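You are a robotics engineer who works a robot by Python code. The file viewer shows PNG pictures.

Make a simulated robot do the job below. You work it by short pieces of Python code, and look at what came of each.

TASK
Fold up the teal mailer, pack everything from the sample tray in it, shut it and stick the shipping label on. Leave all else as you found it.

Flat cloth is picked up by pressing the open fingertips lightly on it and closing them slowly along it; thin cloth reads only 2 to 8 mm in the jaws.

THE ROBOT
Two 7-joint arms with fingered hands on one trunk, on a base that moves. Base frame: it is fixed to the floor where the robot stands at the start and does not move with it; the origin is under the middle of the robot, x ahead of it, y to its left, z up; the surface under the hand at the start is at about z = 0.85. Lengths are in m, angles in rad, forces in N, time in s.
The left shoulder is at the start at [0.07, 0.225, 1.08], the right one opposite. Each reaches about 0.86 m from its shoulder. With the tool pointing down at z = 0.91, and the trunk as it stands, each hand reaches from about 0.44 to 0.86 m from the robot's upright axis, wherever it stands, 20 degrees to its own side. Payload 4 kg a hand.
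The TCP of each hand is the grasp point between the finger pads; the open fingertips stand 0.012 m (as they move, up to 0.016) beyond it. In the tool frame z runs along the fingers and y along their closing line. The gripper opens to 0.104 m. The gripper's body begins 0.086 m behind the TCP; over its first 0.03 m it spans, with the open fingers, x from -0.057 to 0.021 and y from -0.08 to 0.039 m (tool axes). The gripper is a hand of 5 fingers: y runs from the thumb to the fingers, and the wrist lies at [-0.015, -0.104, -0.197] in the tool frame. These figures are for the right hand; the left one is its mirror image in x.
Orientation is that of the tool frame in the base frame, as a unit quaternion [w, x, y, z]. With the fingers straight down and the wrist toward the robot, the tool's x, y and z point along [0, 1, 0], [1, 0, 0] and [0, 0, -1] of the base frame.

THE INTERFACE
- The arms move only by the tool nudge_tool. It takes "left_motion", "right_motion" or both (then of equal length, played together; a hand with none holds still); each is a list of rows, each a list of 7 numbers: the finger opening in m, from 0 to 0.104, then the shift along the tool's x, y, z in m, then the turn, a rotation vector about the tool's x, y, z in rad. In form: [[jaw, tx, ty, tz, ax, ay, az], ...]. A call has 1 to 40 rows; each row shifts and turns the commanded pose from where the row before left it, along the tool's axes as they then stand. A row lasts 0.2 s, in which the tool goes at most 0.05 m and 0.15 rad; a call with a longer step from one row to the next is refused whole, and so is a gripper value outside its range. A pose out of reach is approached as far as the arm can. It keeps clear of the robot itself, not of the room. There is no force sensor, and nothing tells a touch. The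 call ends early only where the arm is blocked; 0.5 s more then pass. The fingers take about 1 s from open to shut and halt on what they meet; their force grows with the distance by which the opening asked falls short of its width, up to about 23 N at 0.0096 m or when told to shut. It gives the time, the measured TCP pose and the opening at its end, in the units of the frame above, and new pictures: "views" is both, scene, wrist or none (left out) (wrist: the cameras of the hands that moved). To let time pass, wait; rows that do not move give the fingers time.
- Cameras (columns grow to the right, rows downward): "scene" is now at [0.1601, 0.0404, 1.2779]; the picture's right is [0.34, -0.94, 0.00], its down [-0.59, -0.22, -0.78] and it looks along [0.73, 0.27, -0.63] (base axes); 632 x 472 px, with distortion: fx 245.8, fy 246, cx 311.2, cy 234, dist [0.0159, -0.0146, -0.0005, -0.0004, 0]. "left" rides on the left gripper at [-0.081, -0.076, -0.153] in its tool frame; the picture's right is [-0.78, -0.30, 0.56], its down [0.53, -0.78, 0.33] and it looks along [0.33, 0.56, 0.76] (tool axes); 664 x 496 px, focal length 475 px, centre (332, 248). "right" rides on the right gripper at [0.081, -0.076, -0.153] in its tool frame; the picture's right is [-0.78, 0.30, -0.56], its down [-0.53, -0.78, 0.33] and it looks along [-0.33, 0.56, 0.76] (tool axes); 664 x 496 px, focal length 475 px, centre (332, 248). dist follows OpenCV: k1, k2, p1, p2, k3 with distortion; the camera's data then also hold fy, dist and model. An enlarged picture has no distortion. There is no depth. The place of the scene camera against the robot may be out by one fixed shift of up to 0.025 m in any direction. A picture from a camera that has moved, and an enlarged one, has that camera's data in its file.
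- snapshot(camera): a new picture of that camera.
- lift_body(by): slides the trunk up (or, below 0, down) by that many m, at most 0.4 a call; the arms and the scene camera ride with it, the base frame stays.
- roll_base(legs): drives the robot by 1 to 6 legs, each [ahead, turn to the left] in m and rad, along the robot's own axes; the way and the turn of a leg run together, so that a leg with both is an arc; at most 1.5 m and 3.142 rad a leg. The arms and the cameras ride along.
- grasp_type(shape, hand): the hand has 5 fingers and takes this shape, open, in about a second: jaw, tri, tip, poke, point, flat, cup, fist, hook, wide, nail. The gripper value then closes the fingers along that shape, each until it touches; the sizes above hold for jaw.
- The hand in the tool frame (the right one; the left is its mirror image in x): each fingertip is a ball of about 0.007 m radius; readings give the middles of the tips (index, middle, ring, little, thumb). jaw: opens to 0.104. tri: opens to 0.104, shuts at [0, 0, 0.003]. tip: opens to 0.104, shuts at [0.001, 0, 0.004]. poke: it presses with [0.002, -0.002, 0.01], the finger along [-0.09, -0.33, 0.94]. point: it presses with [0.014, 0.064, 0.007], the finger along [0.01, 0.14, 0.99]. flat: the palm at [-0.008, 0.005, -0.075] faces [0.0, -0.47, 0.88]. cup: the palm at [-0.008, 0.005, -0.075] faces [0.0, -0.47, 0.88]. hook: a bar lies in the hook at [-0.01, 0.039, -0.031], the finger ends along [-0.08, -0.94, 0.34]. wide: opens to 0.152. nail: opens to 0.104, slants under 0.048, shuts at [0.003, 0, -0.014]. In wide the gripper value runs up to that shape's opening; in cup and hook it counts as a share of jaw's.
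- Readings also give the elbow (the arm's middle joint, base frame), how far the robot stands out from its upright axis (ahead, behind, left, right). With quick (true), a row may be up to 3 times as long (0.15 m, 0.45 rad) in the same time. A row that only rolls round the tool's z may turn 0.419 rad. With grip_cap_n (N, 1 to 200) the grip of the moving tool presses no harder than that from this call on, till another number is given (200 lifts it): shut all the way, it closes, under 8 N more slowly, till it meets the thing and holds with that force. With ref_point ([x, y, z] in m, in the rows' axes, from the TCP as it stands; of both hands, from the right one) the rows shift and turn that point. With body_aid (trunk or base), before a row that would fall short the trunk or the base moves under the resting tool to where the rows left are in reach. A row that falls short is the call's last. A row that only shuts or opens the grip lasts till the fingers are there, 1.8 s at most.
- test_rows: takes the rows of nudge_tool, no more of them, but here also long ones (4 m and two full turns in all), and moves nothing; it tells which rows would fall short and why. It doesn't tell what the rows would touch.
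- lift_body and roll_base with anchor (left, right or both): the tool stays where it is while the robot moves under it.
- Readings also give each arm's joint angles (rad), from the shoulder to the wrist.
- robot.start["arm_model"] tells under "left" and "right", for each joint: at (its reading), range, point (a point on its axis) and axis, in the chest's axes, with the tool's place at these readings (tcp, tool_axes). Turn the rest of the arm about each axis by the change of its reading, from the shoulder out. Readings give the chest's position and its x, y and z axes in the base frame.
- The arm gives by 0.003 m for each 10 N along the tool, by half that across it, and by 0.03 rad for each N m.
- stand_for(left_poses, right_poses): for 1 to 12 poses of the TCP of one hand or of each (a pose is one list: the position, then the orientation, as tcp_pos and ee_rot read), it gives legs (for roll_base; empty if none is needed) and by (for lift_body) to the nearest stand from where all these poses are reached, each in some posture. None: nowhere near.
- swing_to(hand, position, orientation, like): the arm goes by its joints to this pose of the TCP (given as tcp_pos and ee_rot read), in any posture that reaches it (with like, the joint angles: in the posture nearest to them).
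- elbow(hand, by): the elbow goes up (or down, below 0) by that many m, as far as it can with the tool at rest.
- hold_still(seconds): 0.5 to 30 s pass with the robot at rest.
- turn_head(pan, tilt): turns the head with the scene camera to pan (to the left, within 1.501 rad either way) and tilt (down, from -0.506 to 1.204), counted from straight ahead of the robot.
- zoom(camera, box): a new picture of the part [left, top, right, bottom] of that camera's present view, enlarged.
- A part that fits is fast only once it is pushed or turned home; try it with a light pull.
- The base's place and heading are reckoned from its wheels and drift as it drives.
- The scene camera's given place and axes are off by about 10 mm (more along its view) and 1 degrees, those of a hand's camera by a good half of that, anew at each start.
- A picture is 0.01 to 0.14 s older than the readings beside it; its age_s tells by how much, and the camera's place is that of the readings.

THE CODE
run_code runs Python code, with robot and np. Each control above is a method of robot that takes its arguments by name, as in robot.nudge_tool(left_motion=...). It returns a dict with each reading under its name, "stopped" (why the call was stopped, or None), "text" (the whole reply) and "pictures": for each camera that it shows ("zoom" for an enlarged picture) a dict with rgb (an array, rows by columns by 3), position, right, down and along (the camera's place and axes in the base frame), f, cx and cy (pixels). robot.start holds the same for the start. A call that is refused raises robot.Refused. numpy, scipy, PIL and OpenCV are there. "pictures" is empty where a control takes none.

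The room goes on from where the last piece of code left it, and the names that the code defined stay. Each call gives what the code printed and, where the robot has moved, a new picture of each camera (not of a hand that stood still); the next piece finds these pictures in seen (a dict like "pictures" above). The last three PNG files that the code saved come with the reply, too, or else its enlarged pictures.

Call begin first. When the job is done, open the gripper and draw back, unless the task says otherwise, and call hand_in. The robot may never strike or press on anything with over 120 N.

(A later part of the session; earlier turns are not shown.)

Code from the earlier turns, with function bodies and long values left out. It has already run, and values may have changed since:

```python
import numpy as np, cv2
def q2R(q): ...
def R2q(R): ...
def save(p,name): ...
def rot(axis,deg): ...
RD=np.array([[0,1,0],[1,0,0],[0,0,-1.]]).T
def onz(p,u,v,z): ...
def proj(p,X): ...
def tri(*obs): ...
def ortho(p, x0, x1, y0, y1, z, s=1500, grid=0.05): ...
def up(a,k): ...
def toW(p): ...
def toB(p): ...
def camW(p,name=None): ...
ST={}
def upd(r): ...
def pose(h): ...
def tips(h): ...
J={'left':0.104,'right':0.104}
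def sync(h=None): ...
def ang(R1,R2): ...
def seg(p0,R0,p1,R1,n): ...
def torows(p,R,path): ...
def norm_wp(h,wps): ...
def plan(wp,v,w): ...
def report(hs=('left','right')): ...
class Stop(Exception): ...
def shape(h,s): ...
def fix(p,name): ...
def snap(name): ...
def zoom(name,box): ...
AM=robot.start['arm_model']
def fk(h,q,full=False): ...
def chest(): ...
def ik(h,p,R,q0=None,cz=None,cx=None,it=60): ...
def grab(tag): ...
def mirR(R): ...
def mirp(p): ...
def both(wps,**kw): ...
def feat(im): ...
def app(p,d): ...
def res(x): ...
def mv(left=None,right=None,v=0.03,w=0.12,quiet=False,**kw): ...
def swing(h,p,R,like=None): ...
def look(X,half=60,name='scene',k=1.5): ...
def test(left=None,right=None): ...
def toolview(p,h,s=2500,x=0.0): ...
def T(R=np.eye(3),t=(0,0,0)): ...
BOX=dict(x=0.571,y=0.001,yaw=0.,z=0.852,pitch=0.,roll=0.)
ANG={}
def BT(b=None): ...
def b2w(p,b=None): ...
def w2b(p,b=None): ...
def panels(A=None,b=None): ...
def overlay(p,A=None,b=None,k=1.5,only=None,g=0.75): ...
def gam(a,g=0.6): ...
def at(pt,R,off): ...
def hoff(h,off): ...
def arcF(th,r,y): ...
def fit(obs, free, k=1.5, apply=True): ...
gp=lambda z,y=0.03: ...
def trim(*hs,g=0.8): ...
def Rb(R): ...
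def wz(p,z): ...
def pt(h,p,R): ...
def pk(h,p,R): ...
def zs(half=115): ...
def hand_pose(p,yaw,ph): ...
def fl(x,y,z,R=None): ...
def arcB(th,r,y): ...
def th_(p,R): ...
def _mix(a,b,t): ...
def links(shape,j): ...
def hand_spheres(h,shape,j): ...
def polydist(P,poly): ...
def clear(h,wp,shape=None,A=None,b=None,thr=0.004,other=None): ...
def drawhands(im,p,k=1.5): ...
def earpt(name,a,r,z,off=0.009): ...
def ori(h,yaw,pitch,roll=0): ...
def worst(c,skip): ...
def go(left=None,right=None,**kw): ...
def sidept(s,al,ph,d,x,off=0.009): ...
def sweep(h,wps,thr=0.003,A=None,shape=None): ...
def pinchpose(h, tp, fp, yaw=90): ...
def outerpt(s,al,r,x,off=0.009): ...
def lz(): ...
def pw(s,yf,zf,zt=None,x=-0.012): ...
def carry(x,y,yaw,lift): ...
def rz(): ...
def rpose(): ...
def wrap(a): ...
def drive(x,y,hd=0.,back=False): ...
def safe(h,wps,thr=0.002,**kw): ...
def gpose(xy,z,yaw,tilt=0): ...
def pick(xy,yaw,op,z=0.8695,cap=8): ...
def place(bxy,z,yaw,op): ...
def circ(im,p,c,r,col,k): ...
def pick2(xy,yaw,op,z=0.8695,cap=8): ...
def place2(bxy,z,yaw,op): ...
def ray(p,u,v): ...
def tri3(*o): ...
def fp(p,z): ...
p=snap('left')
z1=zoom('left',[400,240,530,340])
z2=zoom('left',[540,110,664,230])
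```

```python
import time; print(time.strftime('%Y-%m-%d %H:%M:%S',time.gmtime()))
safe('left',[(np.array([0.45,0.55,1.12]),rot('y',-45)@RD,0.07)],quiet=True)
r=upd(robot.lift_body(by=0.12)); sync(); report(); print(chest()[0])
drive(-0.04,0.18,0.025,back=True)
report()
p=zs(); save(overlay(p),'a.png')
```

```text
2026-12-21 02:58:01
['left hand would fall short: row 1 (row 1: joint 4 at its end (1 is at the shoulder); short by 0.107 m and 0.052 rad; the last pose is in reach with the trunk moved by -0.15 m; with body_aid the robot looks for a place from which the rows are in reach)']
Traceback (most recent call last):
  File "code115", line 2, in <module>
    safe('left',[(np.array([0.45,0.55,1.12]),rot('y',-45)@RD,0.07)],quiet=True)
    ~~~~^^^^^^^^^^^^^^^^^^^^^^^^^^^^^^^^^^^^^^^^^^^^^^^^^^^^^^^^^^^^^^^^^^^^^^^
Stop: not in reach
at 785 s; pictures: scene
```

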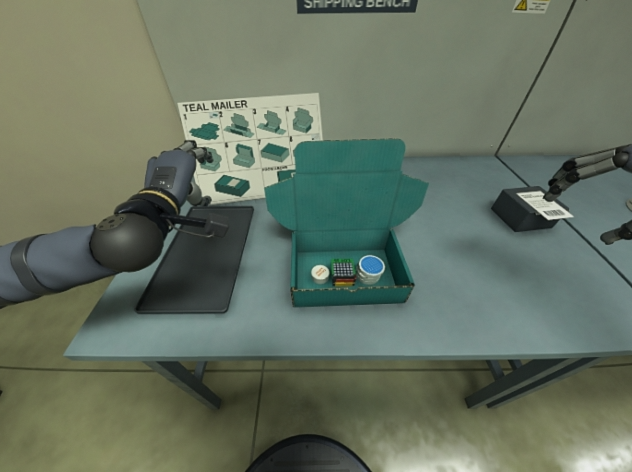

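```python
safe('left',[(np.array([0.48,0.56,1.12]),RD,0.07)],quiet=True)
r=upd(robot.lift_body(by=0.12)); sync(); report(); print(chest()[0])
drive(-0.04,0.18,0.025,back=True)
report()
p=zs(); save(overlay(p),'a.png')
```

```text
left tcp [0.48   0.5615 1.2386] err mm [0. 0. 0.] rot err 0.0 open 0.0698 q [ 1.71  1.19 -1.13  2.16  1.41 -1.64  0.92]
right tcp [ 0.4297 -0.12    1.2395] err mm [0. 0. 0.] rot err 0.0 open 0.0706 q [ 2.15  1.79 -1.59  2.    1.98 -1.25 -0.31]
[0.0222 0.2834 1.2696]
None (np.float64(-0.03493359758632617), np.float64(0.18254690838159005), 0.017999999999999988)
left tcp [0.4177 0.4607 1.2379] err mm [0. 0. 0.] rot err 0.0 open 0.0698 q [ 1.71  1.19 -1.13  2.16  1.41 -1.64  0.91]
right tcp [ 0.3724 -0.2195  1.24  ] err mm [0. 0. 0.] rot err 0.0 open 0.0706 q [ 2.15  1.79 -1.59  2.    1.98 -1.25 -0.31]
at 795 s; pictures: scene, right, left, a.png
```

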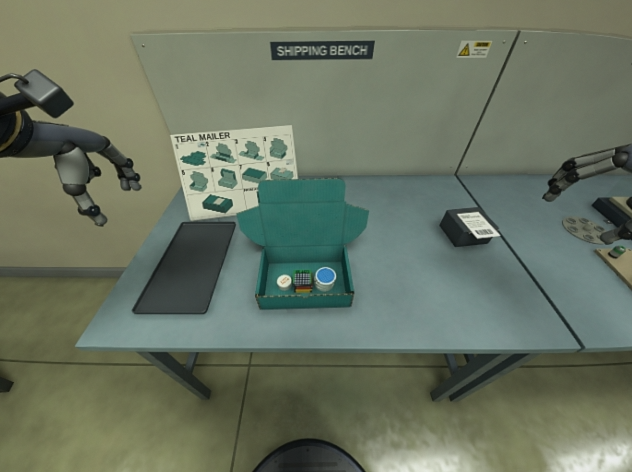

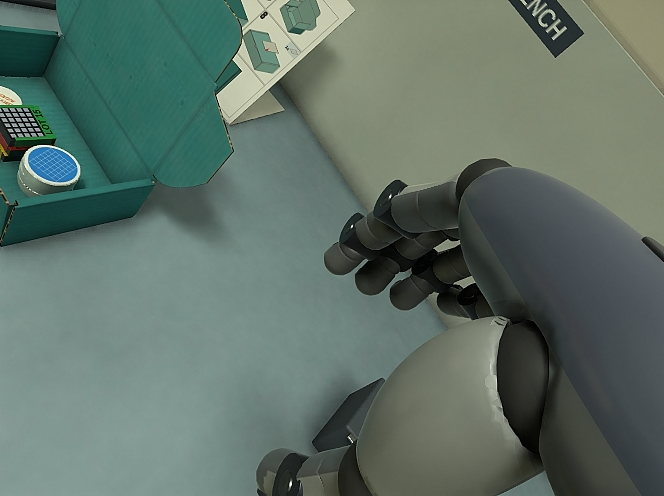

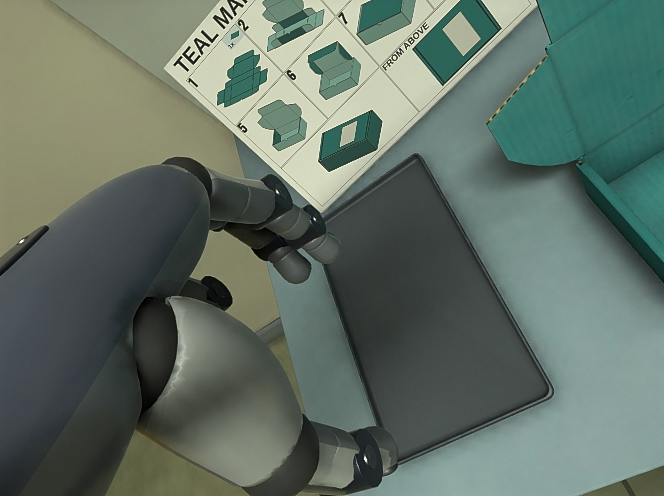

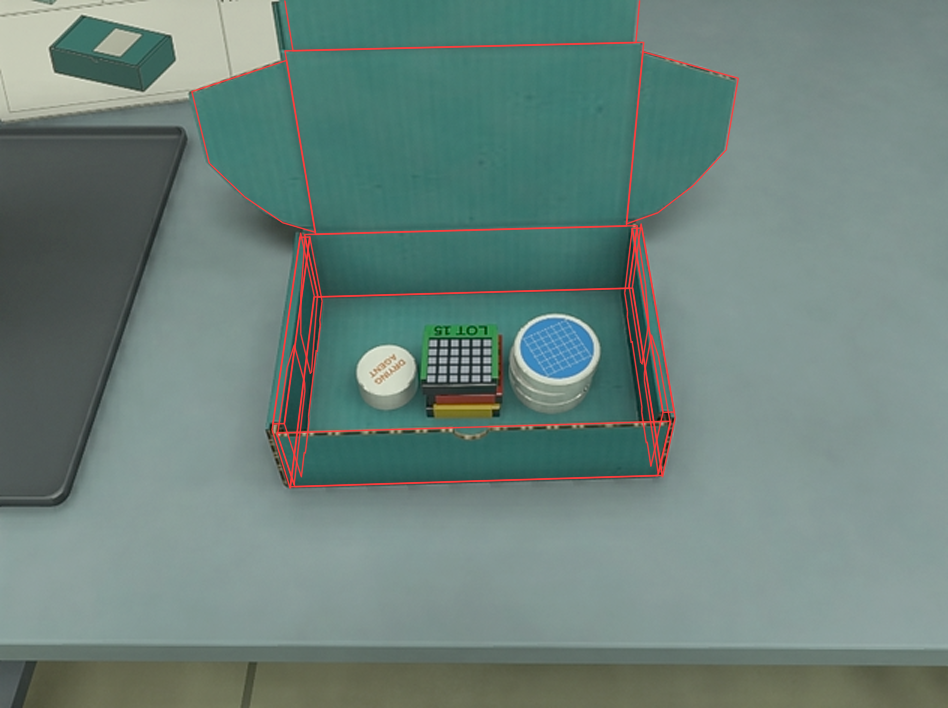

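```python
fit([(p,'base',3,288,487),(p,'base',0,661,476),(p,'F',1,274,433),(p,'F',2,668,422),(p,'lid',2,282,51),(p,'lid',1,640,43),(p,'lid',0,626,226)],['x','y','yaw','lid'])
pr=zoom('right',[0,0,340,255]); pl=zoom('left',[400,0,664,300])
save(overlay(pr),'a.png'); save(overlay(pl),'b.png')
```

```text
{'x': 522.3, 'y': 180.7, 'yaw': 1.6, 'lid': -6.0} res [-0.  0. -1. -0.  0.  0.  0. -0.  0.  0.  2. -0. -2.  0.]
at 795 s; pictures: a.png, b.png
```

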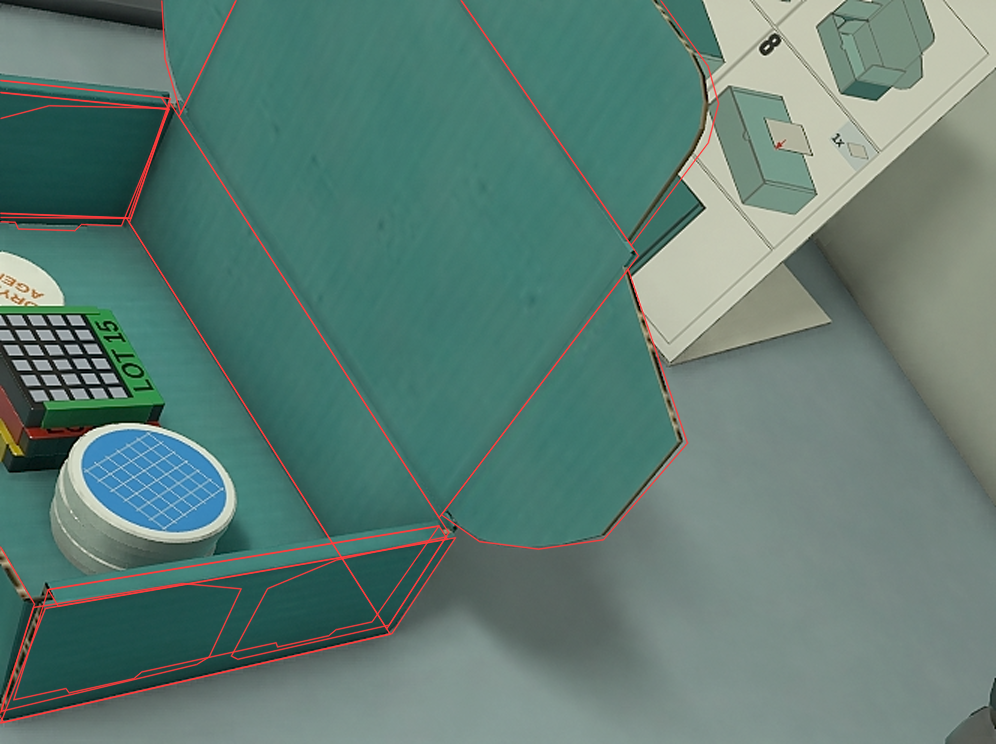

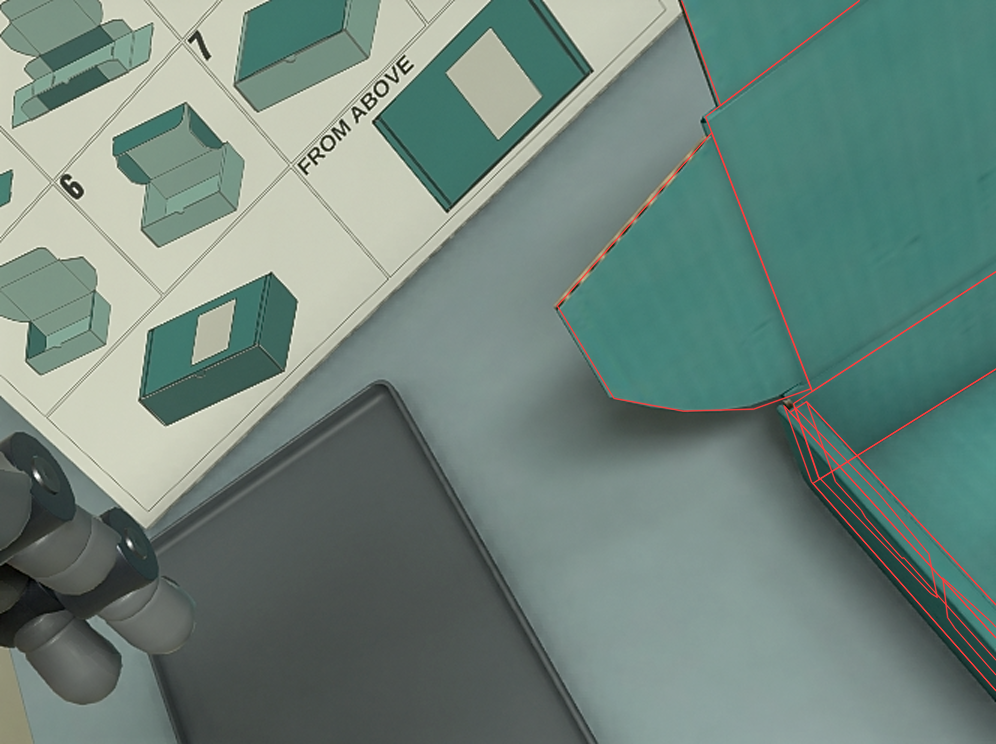

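```python
src='''
def frames(A=None,b=None):
    A=ANG if A is None else A; g=lambda k:A.get(k,0.)
    ch=lambda M,t,yaw,a: M@T(rot('z',yaw),t)@T(rot('y',-a))
    K=ch(BT(b),(.08,0,0),0,g('B')); L=ch(K,(.073,0,0),0,g('lid'))
    return dict(B=K,lid=L,tuck=ch(L,(.156,0,0),0,g('tuck')),DL=ch(L,(0,.113,0),90,g('DL')),DR=ch(L,(0,-.113,0),-90,g('DR')))
def on(n,x,y,z,**a):
    A=dict(ANG);A.update(a); return (frames(A)[n]@[x,y,z,1])[:3]
def AA(**a):
    A=dict(ANG);A.update(a); return A
'''
exec(src); open('h12.py','w').write(src)
shape('left','point'); shape('right','point'); upd(robot.hold_still(seconds=0.5))
print(ST['left_fingertips'],ST['right_fingertips'],J)
def tuckplan():
    out=[]
    for th,al,us in [(-6,0,.147),(4,2,.147),(14,5,.147),(14,20,.147),(14,35,.147),(14,50,.146),(12,65,.143),(8,80,.137),(4,92,.132),(0,103,.128)]:
        Rl=ori('left',-20,35,85); Rr=ori('right',10,0,10)
        l=pt('left',on('lid',us,0.012,0.009,lid=th if al>5 else 14),Rl)
        r=pt('right',on('tuck',0.052,-0.005,-0.009,lid=th,tuck=al),Rr)
        out.append((th,al,l,r))
    return out
for th,al,l,r in tuckplan():
    A=AA(lid=th,tuck=al)
    print(th,al,clear('left',l,A=A,other=r+(0.104,'point'),thr=0.008),clear('right',r,A=A,other=l+(0.104,'point'),thr=0.008))
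    print('   ',np.round(ik('left',*l)[0],2),round(ik('left',*l)[1],4),np.round(ik('right',*r)[0],2),round(ik('right',*r)[1],4))
print(AM['left']['range'],AM['right']['range'])
```

```text
[[-0.0144, 0.0636, 0.0003], [0.0101, -0.0063, -0.0568], [0.025, -0.0095, -0.0636], [0.0369, -0.0103, -0.0673], [-0.0182, 0.031, -0.0271]] [[0.014, 0.0633, -0.0003], [-0.0105, -0.0067, -0.0585], [-0.0255, -0.0106, -0.063], [-0.037, -0.009, -0.0672], [0.0184, 0.0308, -0.0264]] {'left': 0.104, 'right': 0.104}
-6 0 {} {'tuck:i2': -7.0, 'tuck:itip': -6.3}
    [ 0.05  0.04 -0.28  1.66 -1.02  0.37  2.16] 0.0 [ 1.84  0.51 -1.79  1.64  1.32 -0.98  1.14] 0.0002
4 2 {} {'tuck:i2': -4.1, 'tuck:itip': -3.4}
    [ 0.05  0.04 -0.28  1.66 -1.02  0.37  2.16] 0.0 [ 1.86  0.57 -1.78  1.8   1.27 -1.03  1.25] 0.0
14 5 {'lid:itip': 0.5, 'tuck:itip': 4.2} {'tuck:i2': -0.8, 'tuck:itip': -0.1}
    [ 0.05  0.04 -0.28  1.66 -1.02  0.37  2.16] 0.0 [ 1.87  0.61 -1.77  1.95  1.21 -1.08  1.36] 0.0
14 20 {'lid:itip': 0.5, 'tuck:itip': 4.2} {'tuck:i2': 3.0, 'tuck:itip': 0.5}
    [ 0.05  0.04 -0.28  1.66 -1.02  0.37  2.16] 0.0 [ 1.86  0.62 -1.77  2.    1.18 -1.09  1.4 ] 0.0
14 35 {'lid:itip': 0.5, 'tuck:itip': 4.2} {'tuck:i2': 6.5, 'tuck:itip': 0.5}
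    [ 0.05  0.04 -0.28  1.66 -1.02  0.37  2.16] 0.0 [ 1.85  0.63 -1.77  2.05  1.15 -1.1   1.44] 0.0
14 50 {'lid:itip': 0.5, 'tuck:itip': 4.9} {'tuck:itip': 0.5}
    [ 0.05  0.03 -0.28  1.66 -1.02  0.37  2.16] 0.0 [ 1.83  0.64 -1.78  2.09  1.11 -1.11  1.48] 0.0
12 65 {'lid:itip': 0.5, 'tuck:itip': 7.1} {'tuck:itip': 0.5}
    [ 0.07  0.04 -0.29  1.63 -0.98  0.37  2.13] 0.0 [ 1.82  0.64 -1.79  2.09  1.08 -1.11  1.49] 0.0
8 80 {'lid:itip': 0.5} {'tuck:itip': 0.5}
    [ 0.1   0.05 -0.3   1.59 -0.92  0.37  2.08] 0.0 [ 1.8   0.63 -1.8   2.06  1.07 -1.09  1.48] 0.0
4 92 {'F:wrist': 5.9, 'FL:wrist': 7.8, 'lid:itip': 0.5, 'SL:wrist': 4.8, 'PL:wrist': 6.2} {'tuck:itip': 0.5}
    [ 0.13  0.05 -0.31  1.54 -0.87  0.37  2.04] 0.0002 [ 1.78  0.62 -1.81  2.03  1.06 -1.07  1.46] 0.0
0 103 {'F:wrist': 1.4, 'FL:wrist': 3.3, 'lid:itip': 0.5, 'SL:wrist': -0.2, 'PL:wrist': 0.5, 'IL:wrist': 2.8} {'tuck:itip': 0.5}
    [ 0.16  0.06 -0.32  1.5  -0.81  0.38  1.99] 0.0002 [ 1.77  0.61 -1.81  1.99  1.06 -1.04  1.44] 0.0
[[-1.15192, 2.96706], [-0.40143, 2.56563], [-2.56563, 2.56563], [0.03491, 2.51327], [-2.86234, 2.86234], [-2.00713, 2.00713], [-3.00197, 3.00197]] [[-1.15192, 2.96706], [-0.40143, 2.56563], [-2.56563, 2.56563], [0.03491, 2.51327], [-2.86234, 2.86234], [-2.00713, 2.00713], [-3.00197, 3.00197]]
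at 799 s; pictures: scene, right, left
```

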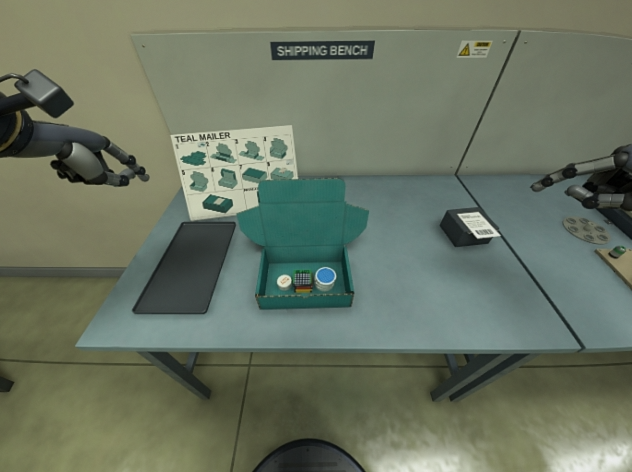

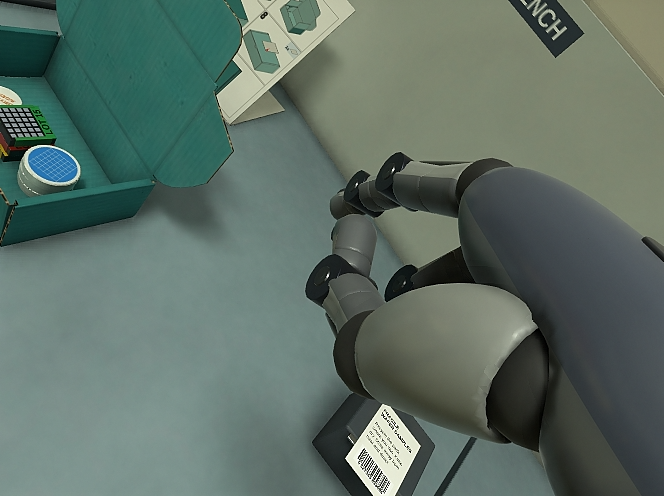

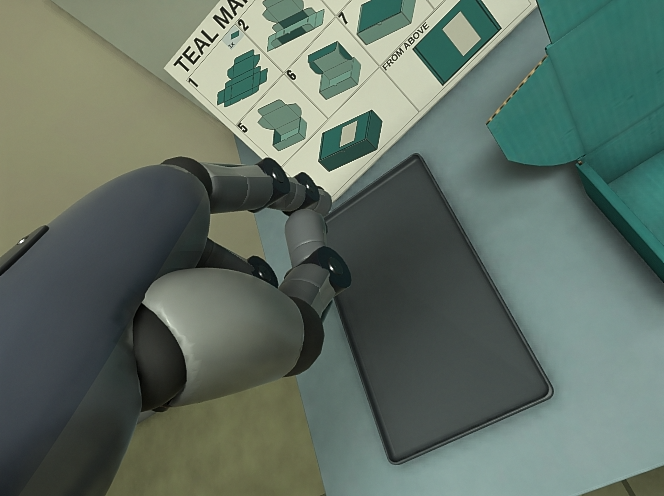

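```python
Rl=ori('left',-20,15,80)
def tuckplan():
    out=[]
    for th,al,us,pr_ in [(-6,0,.147,-15),(4,2,.147,-15),(14,5,.147,-12),(14,20,.147,-5),(14,35,.147,0),(14,50,.146,0),(12,65,.143,0),(8,80,.135,0),(4,92,.128,0),(0,103,.122,0)]:
        Rr=ori('right',10,pr_,10)
        l=pt('left',on('lid',us,0.012,0.009,lid=th if al>5 else 14),Rl)
        r=pt('right',on('tuck',0.052,-0.005,-0.009,lid=th,tuck=al),Rr)
        out.append((th,al,l,r))
    return out
TP=tuckplan()
for th,al,l,r in TP:
    A=AA(lid=th,tuck=al)
    print(th,al,clear('left',l,A=A,other=r+(0.104,'point'),thr=0.012),clear('right',r,A=A,other=l+(0.104,'point'),thr=0.008))
l0=TP[0][2]; r0=TP[0][3]
Lw=[(l0[0]+[-0.03,0.16,0.08],Rl),(l0[0]+[-0.02,0.0,0.01],Rl),l0]
Rw=[(r0[0]+[0.0,-0.16,0.07],r0[1]),(r0[0]+[0.02,0,0.05],r0[1]),(r0[0]+[0.012,0,0],r0[1])]
print(sweep('left',Lw,thr=0.01),sweep('right',Rw,thr=0.01))
print(test(left=Lw+[x[2] for x in TP])); print(test(right=Rw+[x[3] for x in TP]))
```

```text
-6 0 {} {'tuck:i2': -3.4, 'tuck:itip': -2.7}
4 2 {} {'tuck:i2': -0.3, 'tuck:itip': 0.4}
14 5 {'lid:i2': 9, 'lid:itip': 0.5, 'tuck:i2': 9, 'tuck:itip': 4.2} {'tuck:i2': 2.2, 'tuck:itip': 0.5}
14 20 {'lid:i2': 9, 'lid:itip': 0.5, 'tuck:i2': 9, 'tuck:itip': 4.2} {'tuck:i2': 4.2, 'tuck:itip': 0.5}
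14 35 {'lid:i2': 9, 'lid:itip': 0.5, 'tuck:i2': 9, 'tuck:itip': 4.2} {'tuck:i2': 6.5, 'tuck:itip': 0.5}
14 50 {'lid:i2': 9, 'lid:itip': 0.5, 'tuck:i2': 8.4, 'tuck:itip': 4.9} {'tuck:itip': 0.5}
12 65 {'lid:i2': 9, 'lid:itip': 0.5, 'tuck:i1': 9, 'tuck:i2': 8.3, 'tuck:itip': 7.1} {'tuck:itip': 0.5}
8 80 {'lid:i2': 9, 'lid:itip': 0.5, 'tuck:i1': 9, 'tuck:palm': 8.5} {'tuck:itip': 0.5}
4 92 {'lid:i2': 9, 'lid:itip': 0.5, 'tuck:i1': 7.0, 'tuck:palm': 6.1} {'tuck:itip': 0.5}
0 103 {'lid:i2': 9, 'lid:itip': 0.5, 'tuck:i1': 4.2, 'tuck:palm': 4.9} {'tuck:itip': 0.5}
{} {'tuck:i2': (8.7, '53/53'), 'tuck:itip': (9, '53/53'), 'tuck:ttip': (9, '53/53')}
['every row is in reach']
['every row is in reach']
at 799 s; pictures: scene
```

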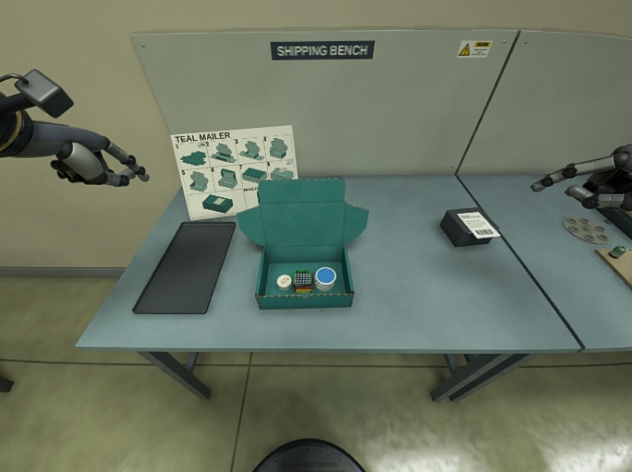

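```python
go(left=Lw,quiet=True); go(right=Rw,quiet=True); trim('left','right')
print(toW(ST['left_elbow']) if 'left_elbow' in ST else [k for k in ST])
p=look(b2w([0.05,0,0.15]),half=130); save(overlay(p),'a.png')
```

```text
left tcp [0.504  0.1763 1.0369] err mm [0.9 1.1 0.9] rot err 0.1 open 0.0000 q [ 0.33  0.51 -0.85  1.93 -0.65 -0.4   2.46]
right tcp [0.5866 0.154  1.1447] err mm [-0.1  0.7 -0.1] rot err 0.4 open 0.0959 q [ 1.85  0.37 -1.76  1.29  1.69 -1.17  0.82]
[0.1352 0.5574 0.9966]
at 810 s; pictures: scene, right, left, a.png
```

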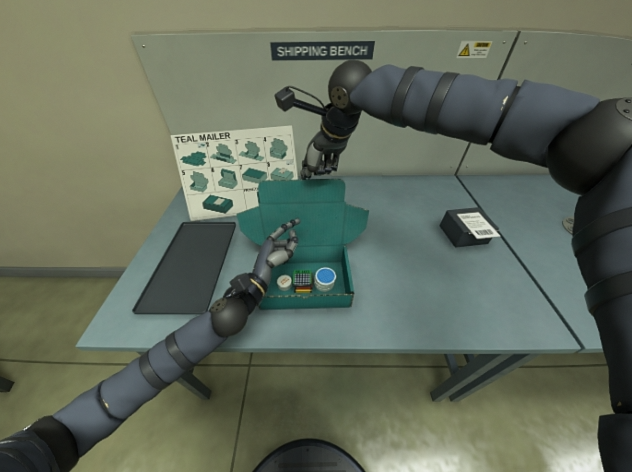

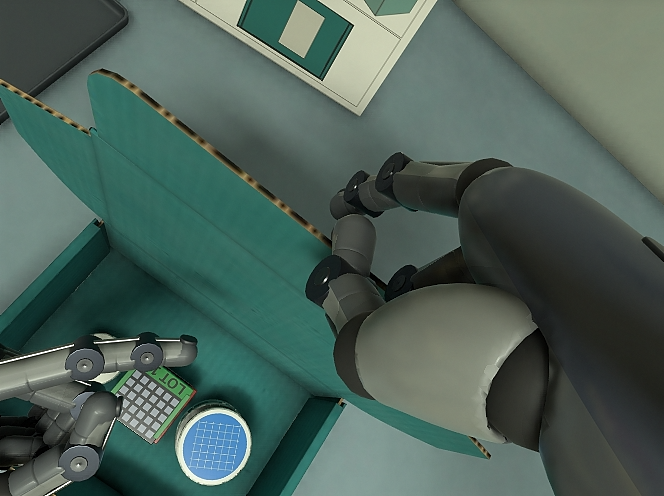

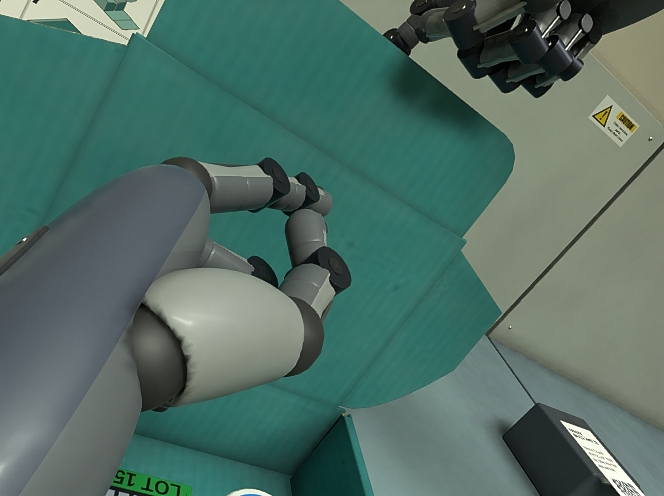

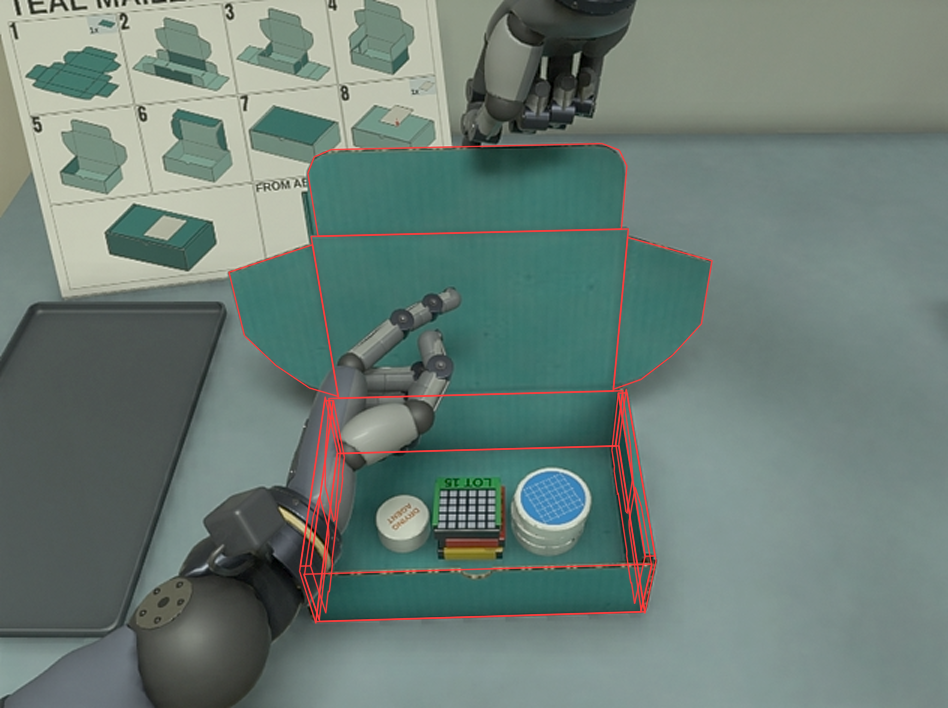

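```python
go(left=[x[2] for x in TP[:5]],right=[x[3] for x in TP[:5]],v=0.008,w=0.05)
A=AA(lid=14,tuck=35)
p=look(b2w([0.05,0,0.15]),half=130); save(overlay(p,A),'a.png'); save(overlay(snap('right'),A),'b.png')
```

```text
left tcp [0.5026 0.1758 1.0369] err mm [-0.4  0.6  0.9] rot err 0.2 open 0.0959 q [ 0.32  0.51 -0.85  1.93 -0.65 -0.4   2.46]
right tcp [0.4718 0.1502 1.1153] err mm [ 0.2 -0.   0.9] rot err 0.4 open 0.0000 q [ 1.96  0.61 -1.9   2.05  1.18 -1.02  1.5 ]
at 815 s; pictures: scene, right, left, a.png, b.png
```

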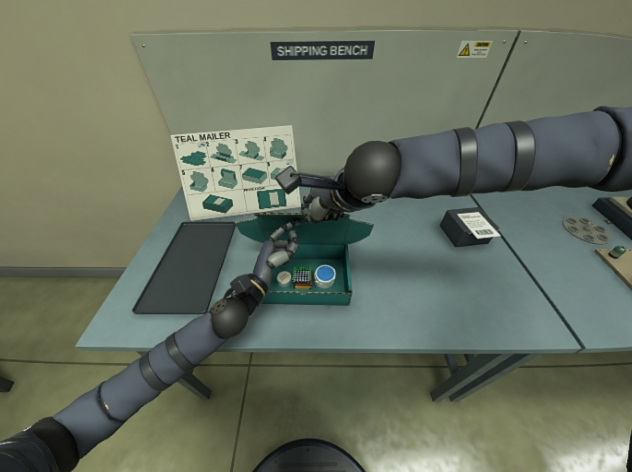

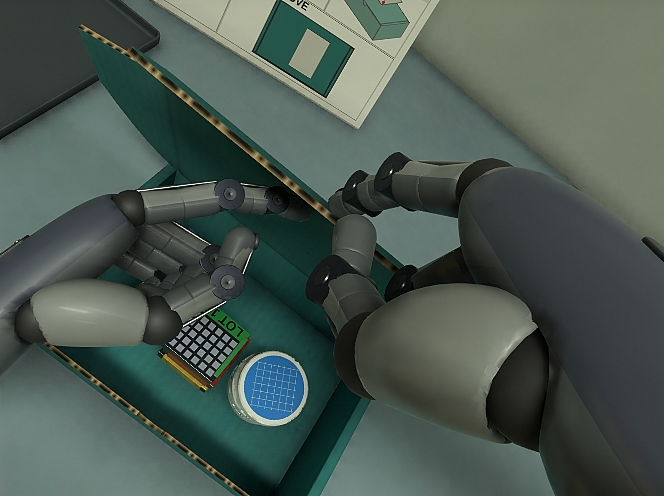

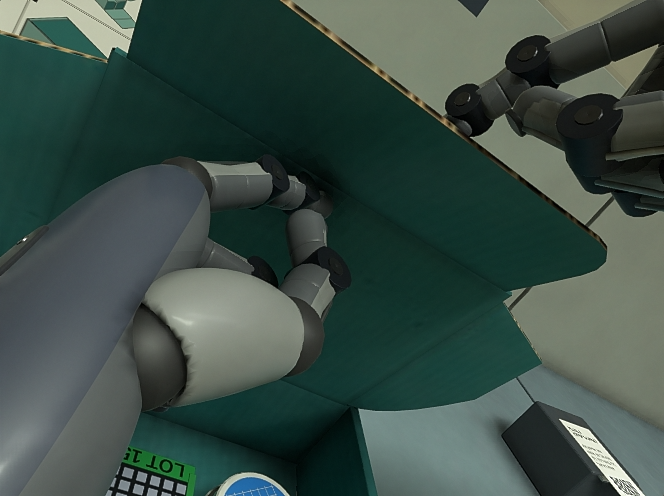

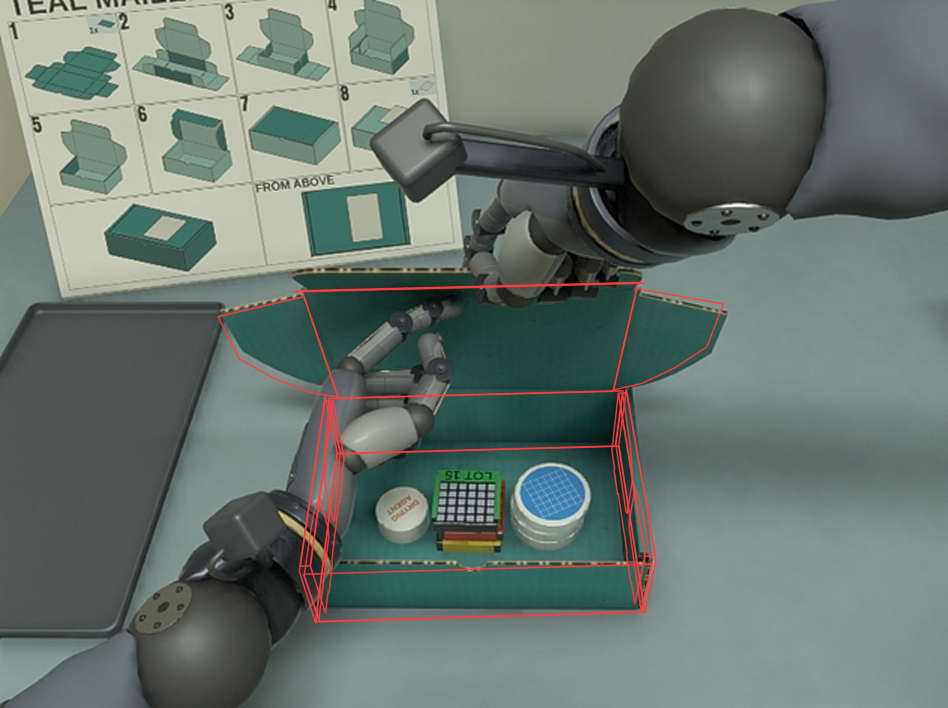

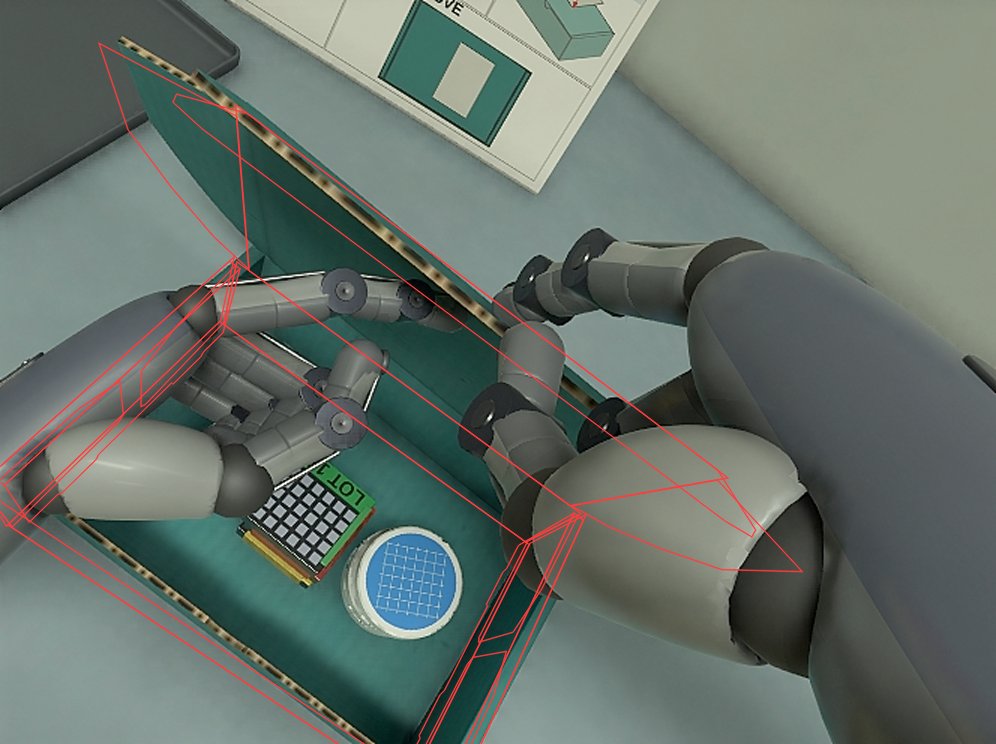

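```python
print(ST['right_fingertips'][0],ST['left_fingertips'][0])
pr=snap('right'); pl=snap('left')
ANG.update(lid=14,tuck=25)
fit([(p,'base',0,642,609),(p,'F',2,646,562),(p,'lid',2,303,286),(p,'DL',4,220,311),(p,'DR',4,728,312),(pr,'DL',4,120,40),(pl,'lid',1,765,440),(pl,'lid',2,170,73),(pl,'DR',4,811,543),(pl,'tuck',1,897,400),(pl,'lid',0,527,612)],['x','y','yaw','lid','tuck'])
for h,n in (('right','tuck'),('left','lid')): print(h,(np.linalg.inv(frames()[n])@np.r_[tips(h)[0],1])[:3])
save(overlay(pl),'a.png'); save(overlay(pr),'b.png')
```

```text
[0.0127, 0.0654, -0.002] [-0.0128, 0.0584, 0.0011]
{'x': 524.7, 'y': 180.6, 'yaw': -1.5, 'lid': 16.1, 'tuck': 22.5} res [ -3.   8.  -0.   7.   3.   3.   4.  -1.   1.   4.  -1.   2.  -2.   3.   5.   8.  -1.  -2. -15.   0. -12.   5.]
right [ 0.0516 -0.0056 -0.0082]
left [0.1479 0.0126 0.0096]
at 815 s; pictures: a.png, b.png
```

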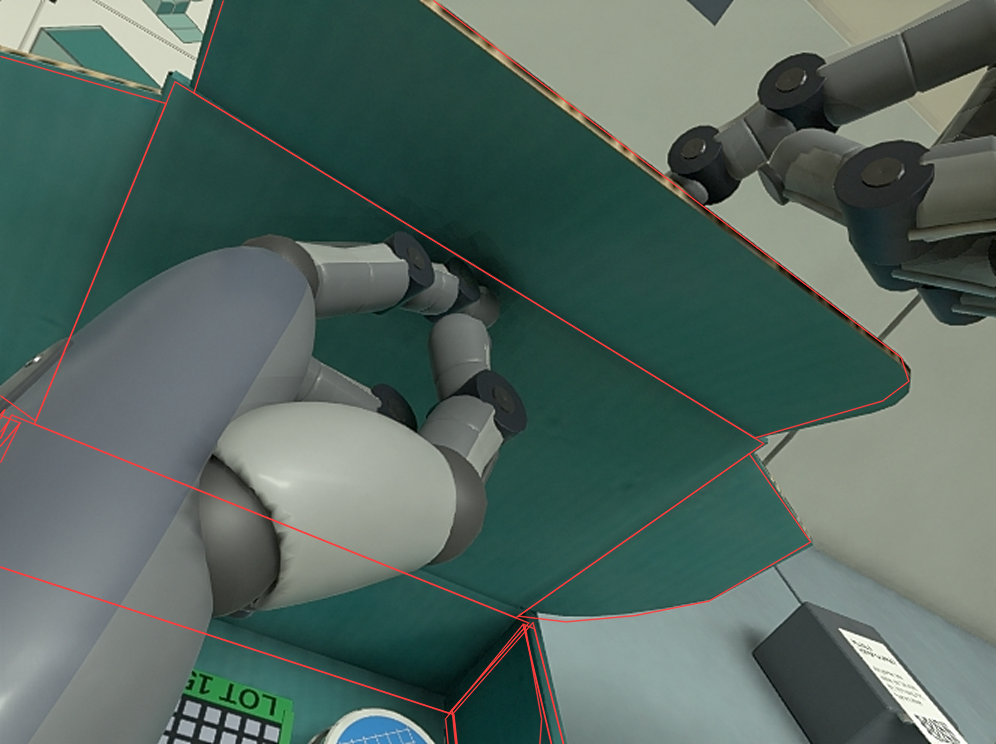

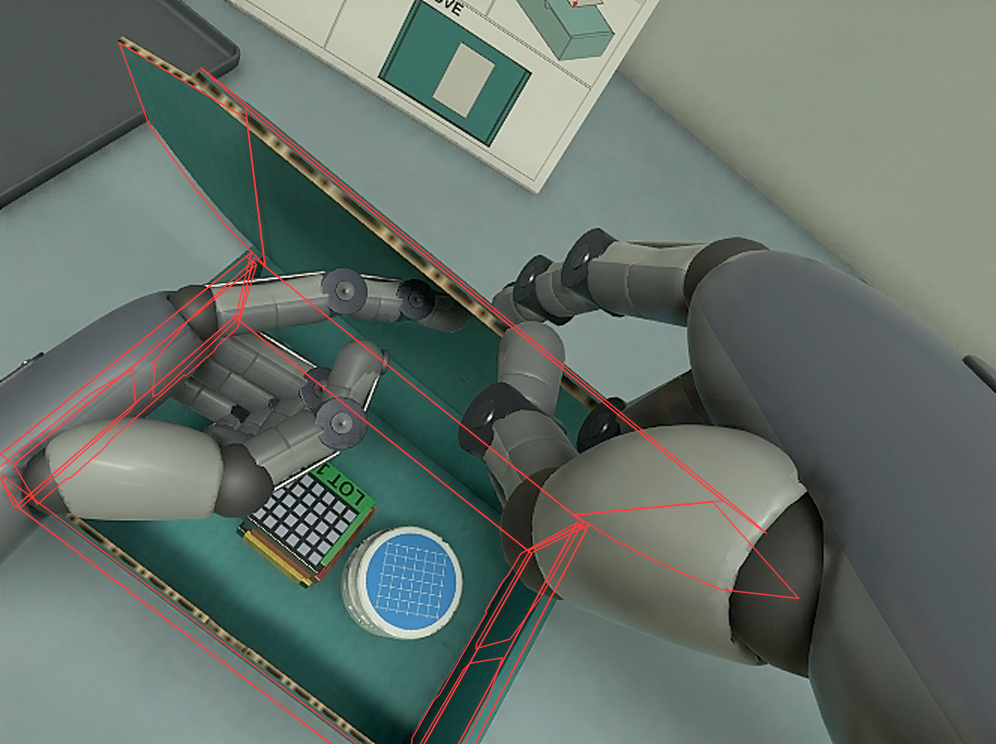

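```python
go(left=[x[2] for x in TP[5:8]],right=[x[3] for x in TP[5:8]],v=0.006,w=0.05)
print(ST['right_fingertips'][0],ST['left_fingertips'][0])
A=AA(lid=12,tuck=70)
p=look(b2w([0.05,0,0.15]),half=130); pl=snap('left'); pr=snap('right'); save(overlay(p,A),'a.png'); save(overlay(pl,A),'b.png')
```

```text
left tcp [0.5159 0.1739 1.0298] err mm [-3.7 -1.8  1.7] rot err 0.5 open 0.0001 q [ 0.33  0.48 -0.83  1.86 -0.67 -0.35  2.46]
right tcp [0.4666 0.1508 1.0906] err mm [-2.9  0.6  3.2] rot err 0.6 open 0.0963 q [ 1.91  0.61 -1.92  2.07  1.08 -1.01  1.55]
[0.0137, 0.0606, 0.0009] [-0.0161, 0.066, -0.0018]
at 817 s; pictures: scene, right, left, a.png, b.png
```

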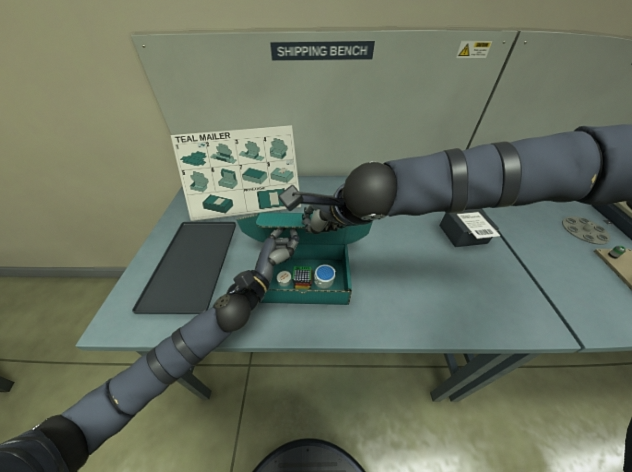

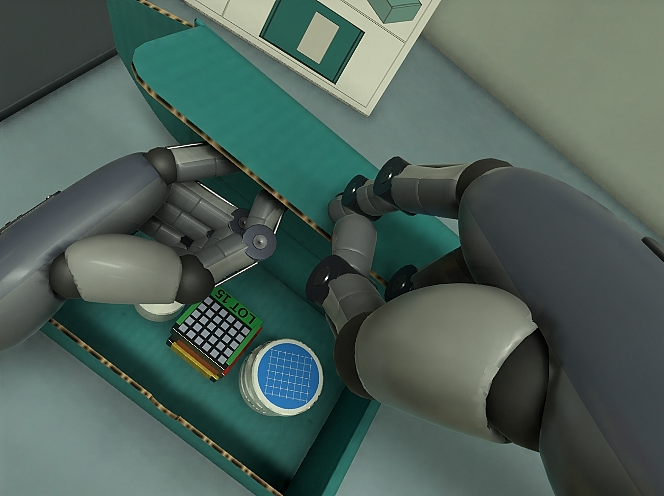

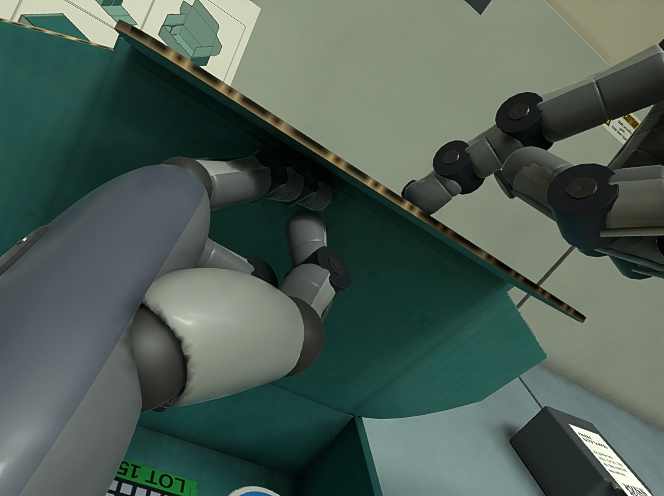

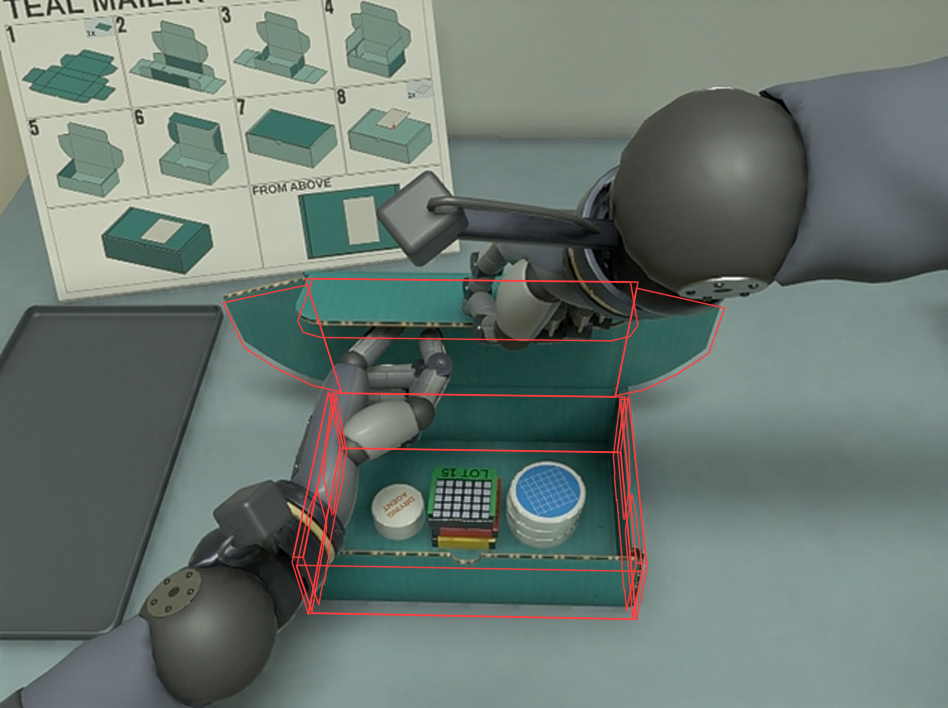

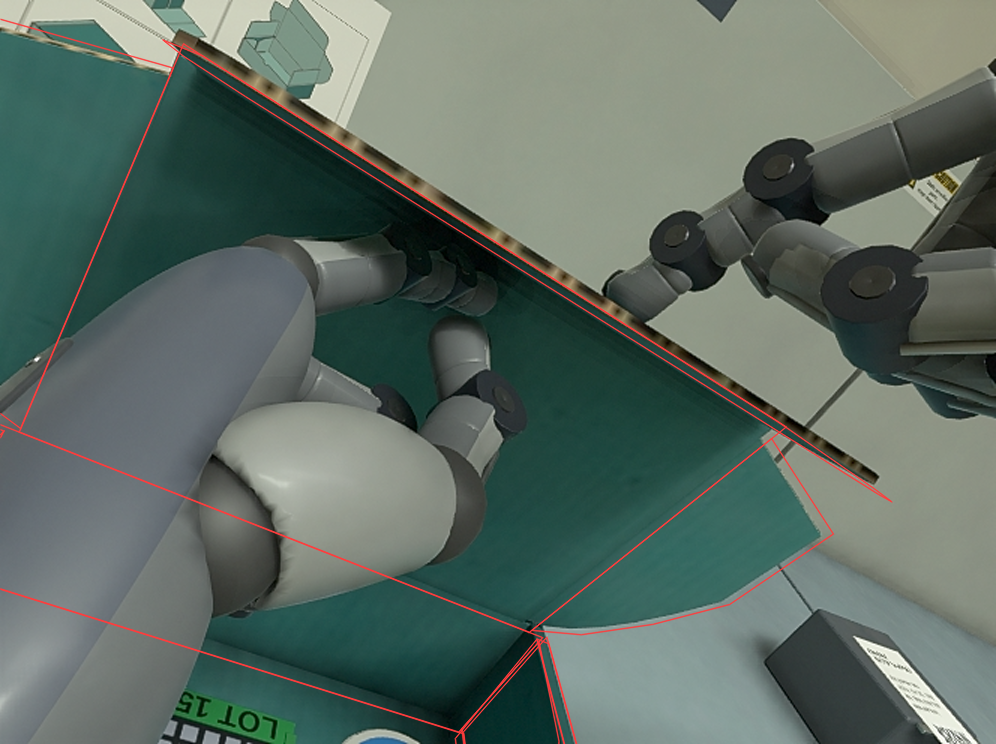

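```python
ANG.update(lid=12,tuck=65)
fit([(p,'base',0,636,605),(p,'F',2,638,551),(p,'lid',2,303,275),(p,'DL',4,225,297),(p,'DR',4,723,309),(pl,'DR',4,820,533),(pl,'DR',5,764,443),(pl,'lid',0,530,625),(pr,'lid',2,295,28),(pr,'F',2,436,748),(pl,'tuck',1,876,481),(pl,'tuck',6,177,36),(p,'tuck',6,295,309)],['x','y','yaw','lid','tuck','B'])
for h,n in (('right','tuck'),('left','lid')): print(h,(np.linalg.inv(frames()[n])@np.r_[tips(h)[0],1])[:3])
print(clear('left',pose('left'),thr=0.006))
save(overlay(p),'a.png'); save(overlay(pr),'b.png')
```

```text
{'x': 542.5, 'y': 182.1, 'yaw': -3.8, 'lid': 10.5, 'tuck': 63.5, 'B': 94.8} res [ -9.  -2.  -5.   4.   4.  -3.   3.  -5.   0.   2.  11.   5.   2.  -2.  -3.  -4.   7.   0.  35.  18.  -6.   1. -13. -10.   1.   1.]
right [ 0.0538 -0.0072 -0.0072]
left [0.1454 0.0145 0.0077]
{'lid:itip': 2.5}
at 817 s; pictures: a.png, b.png
```

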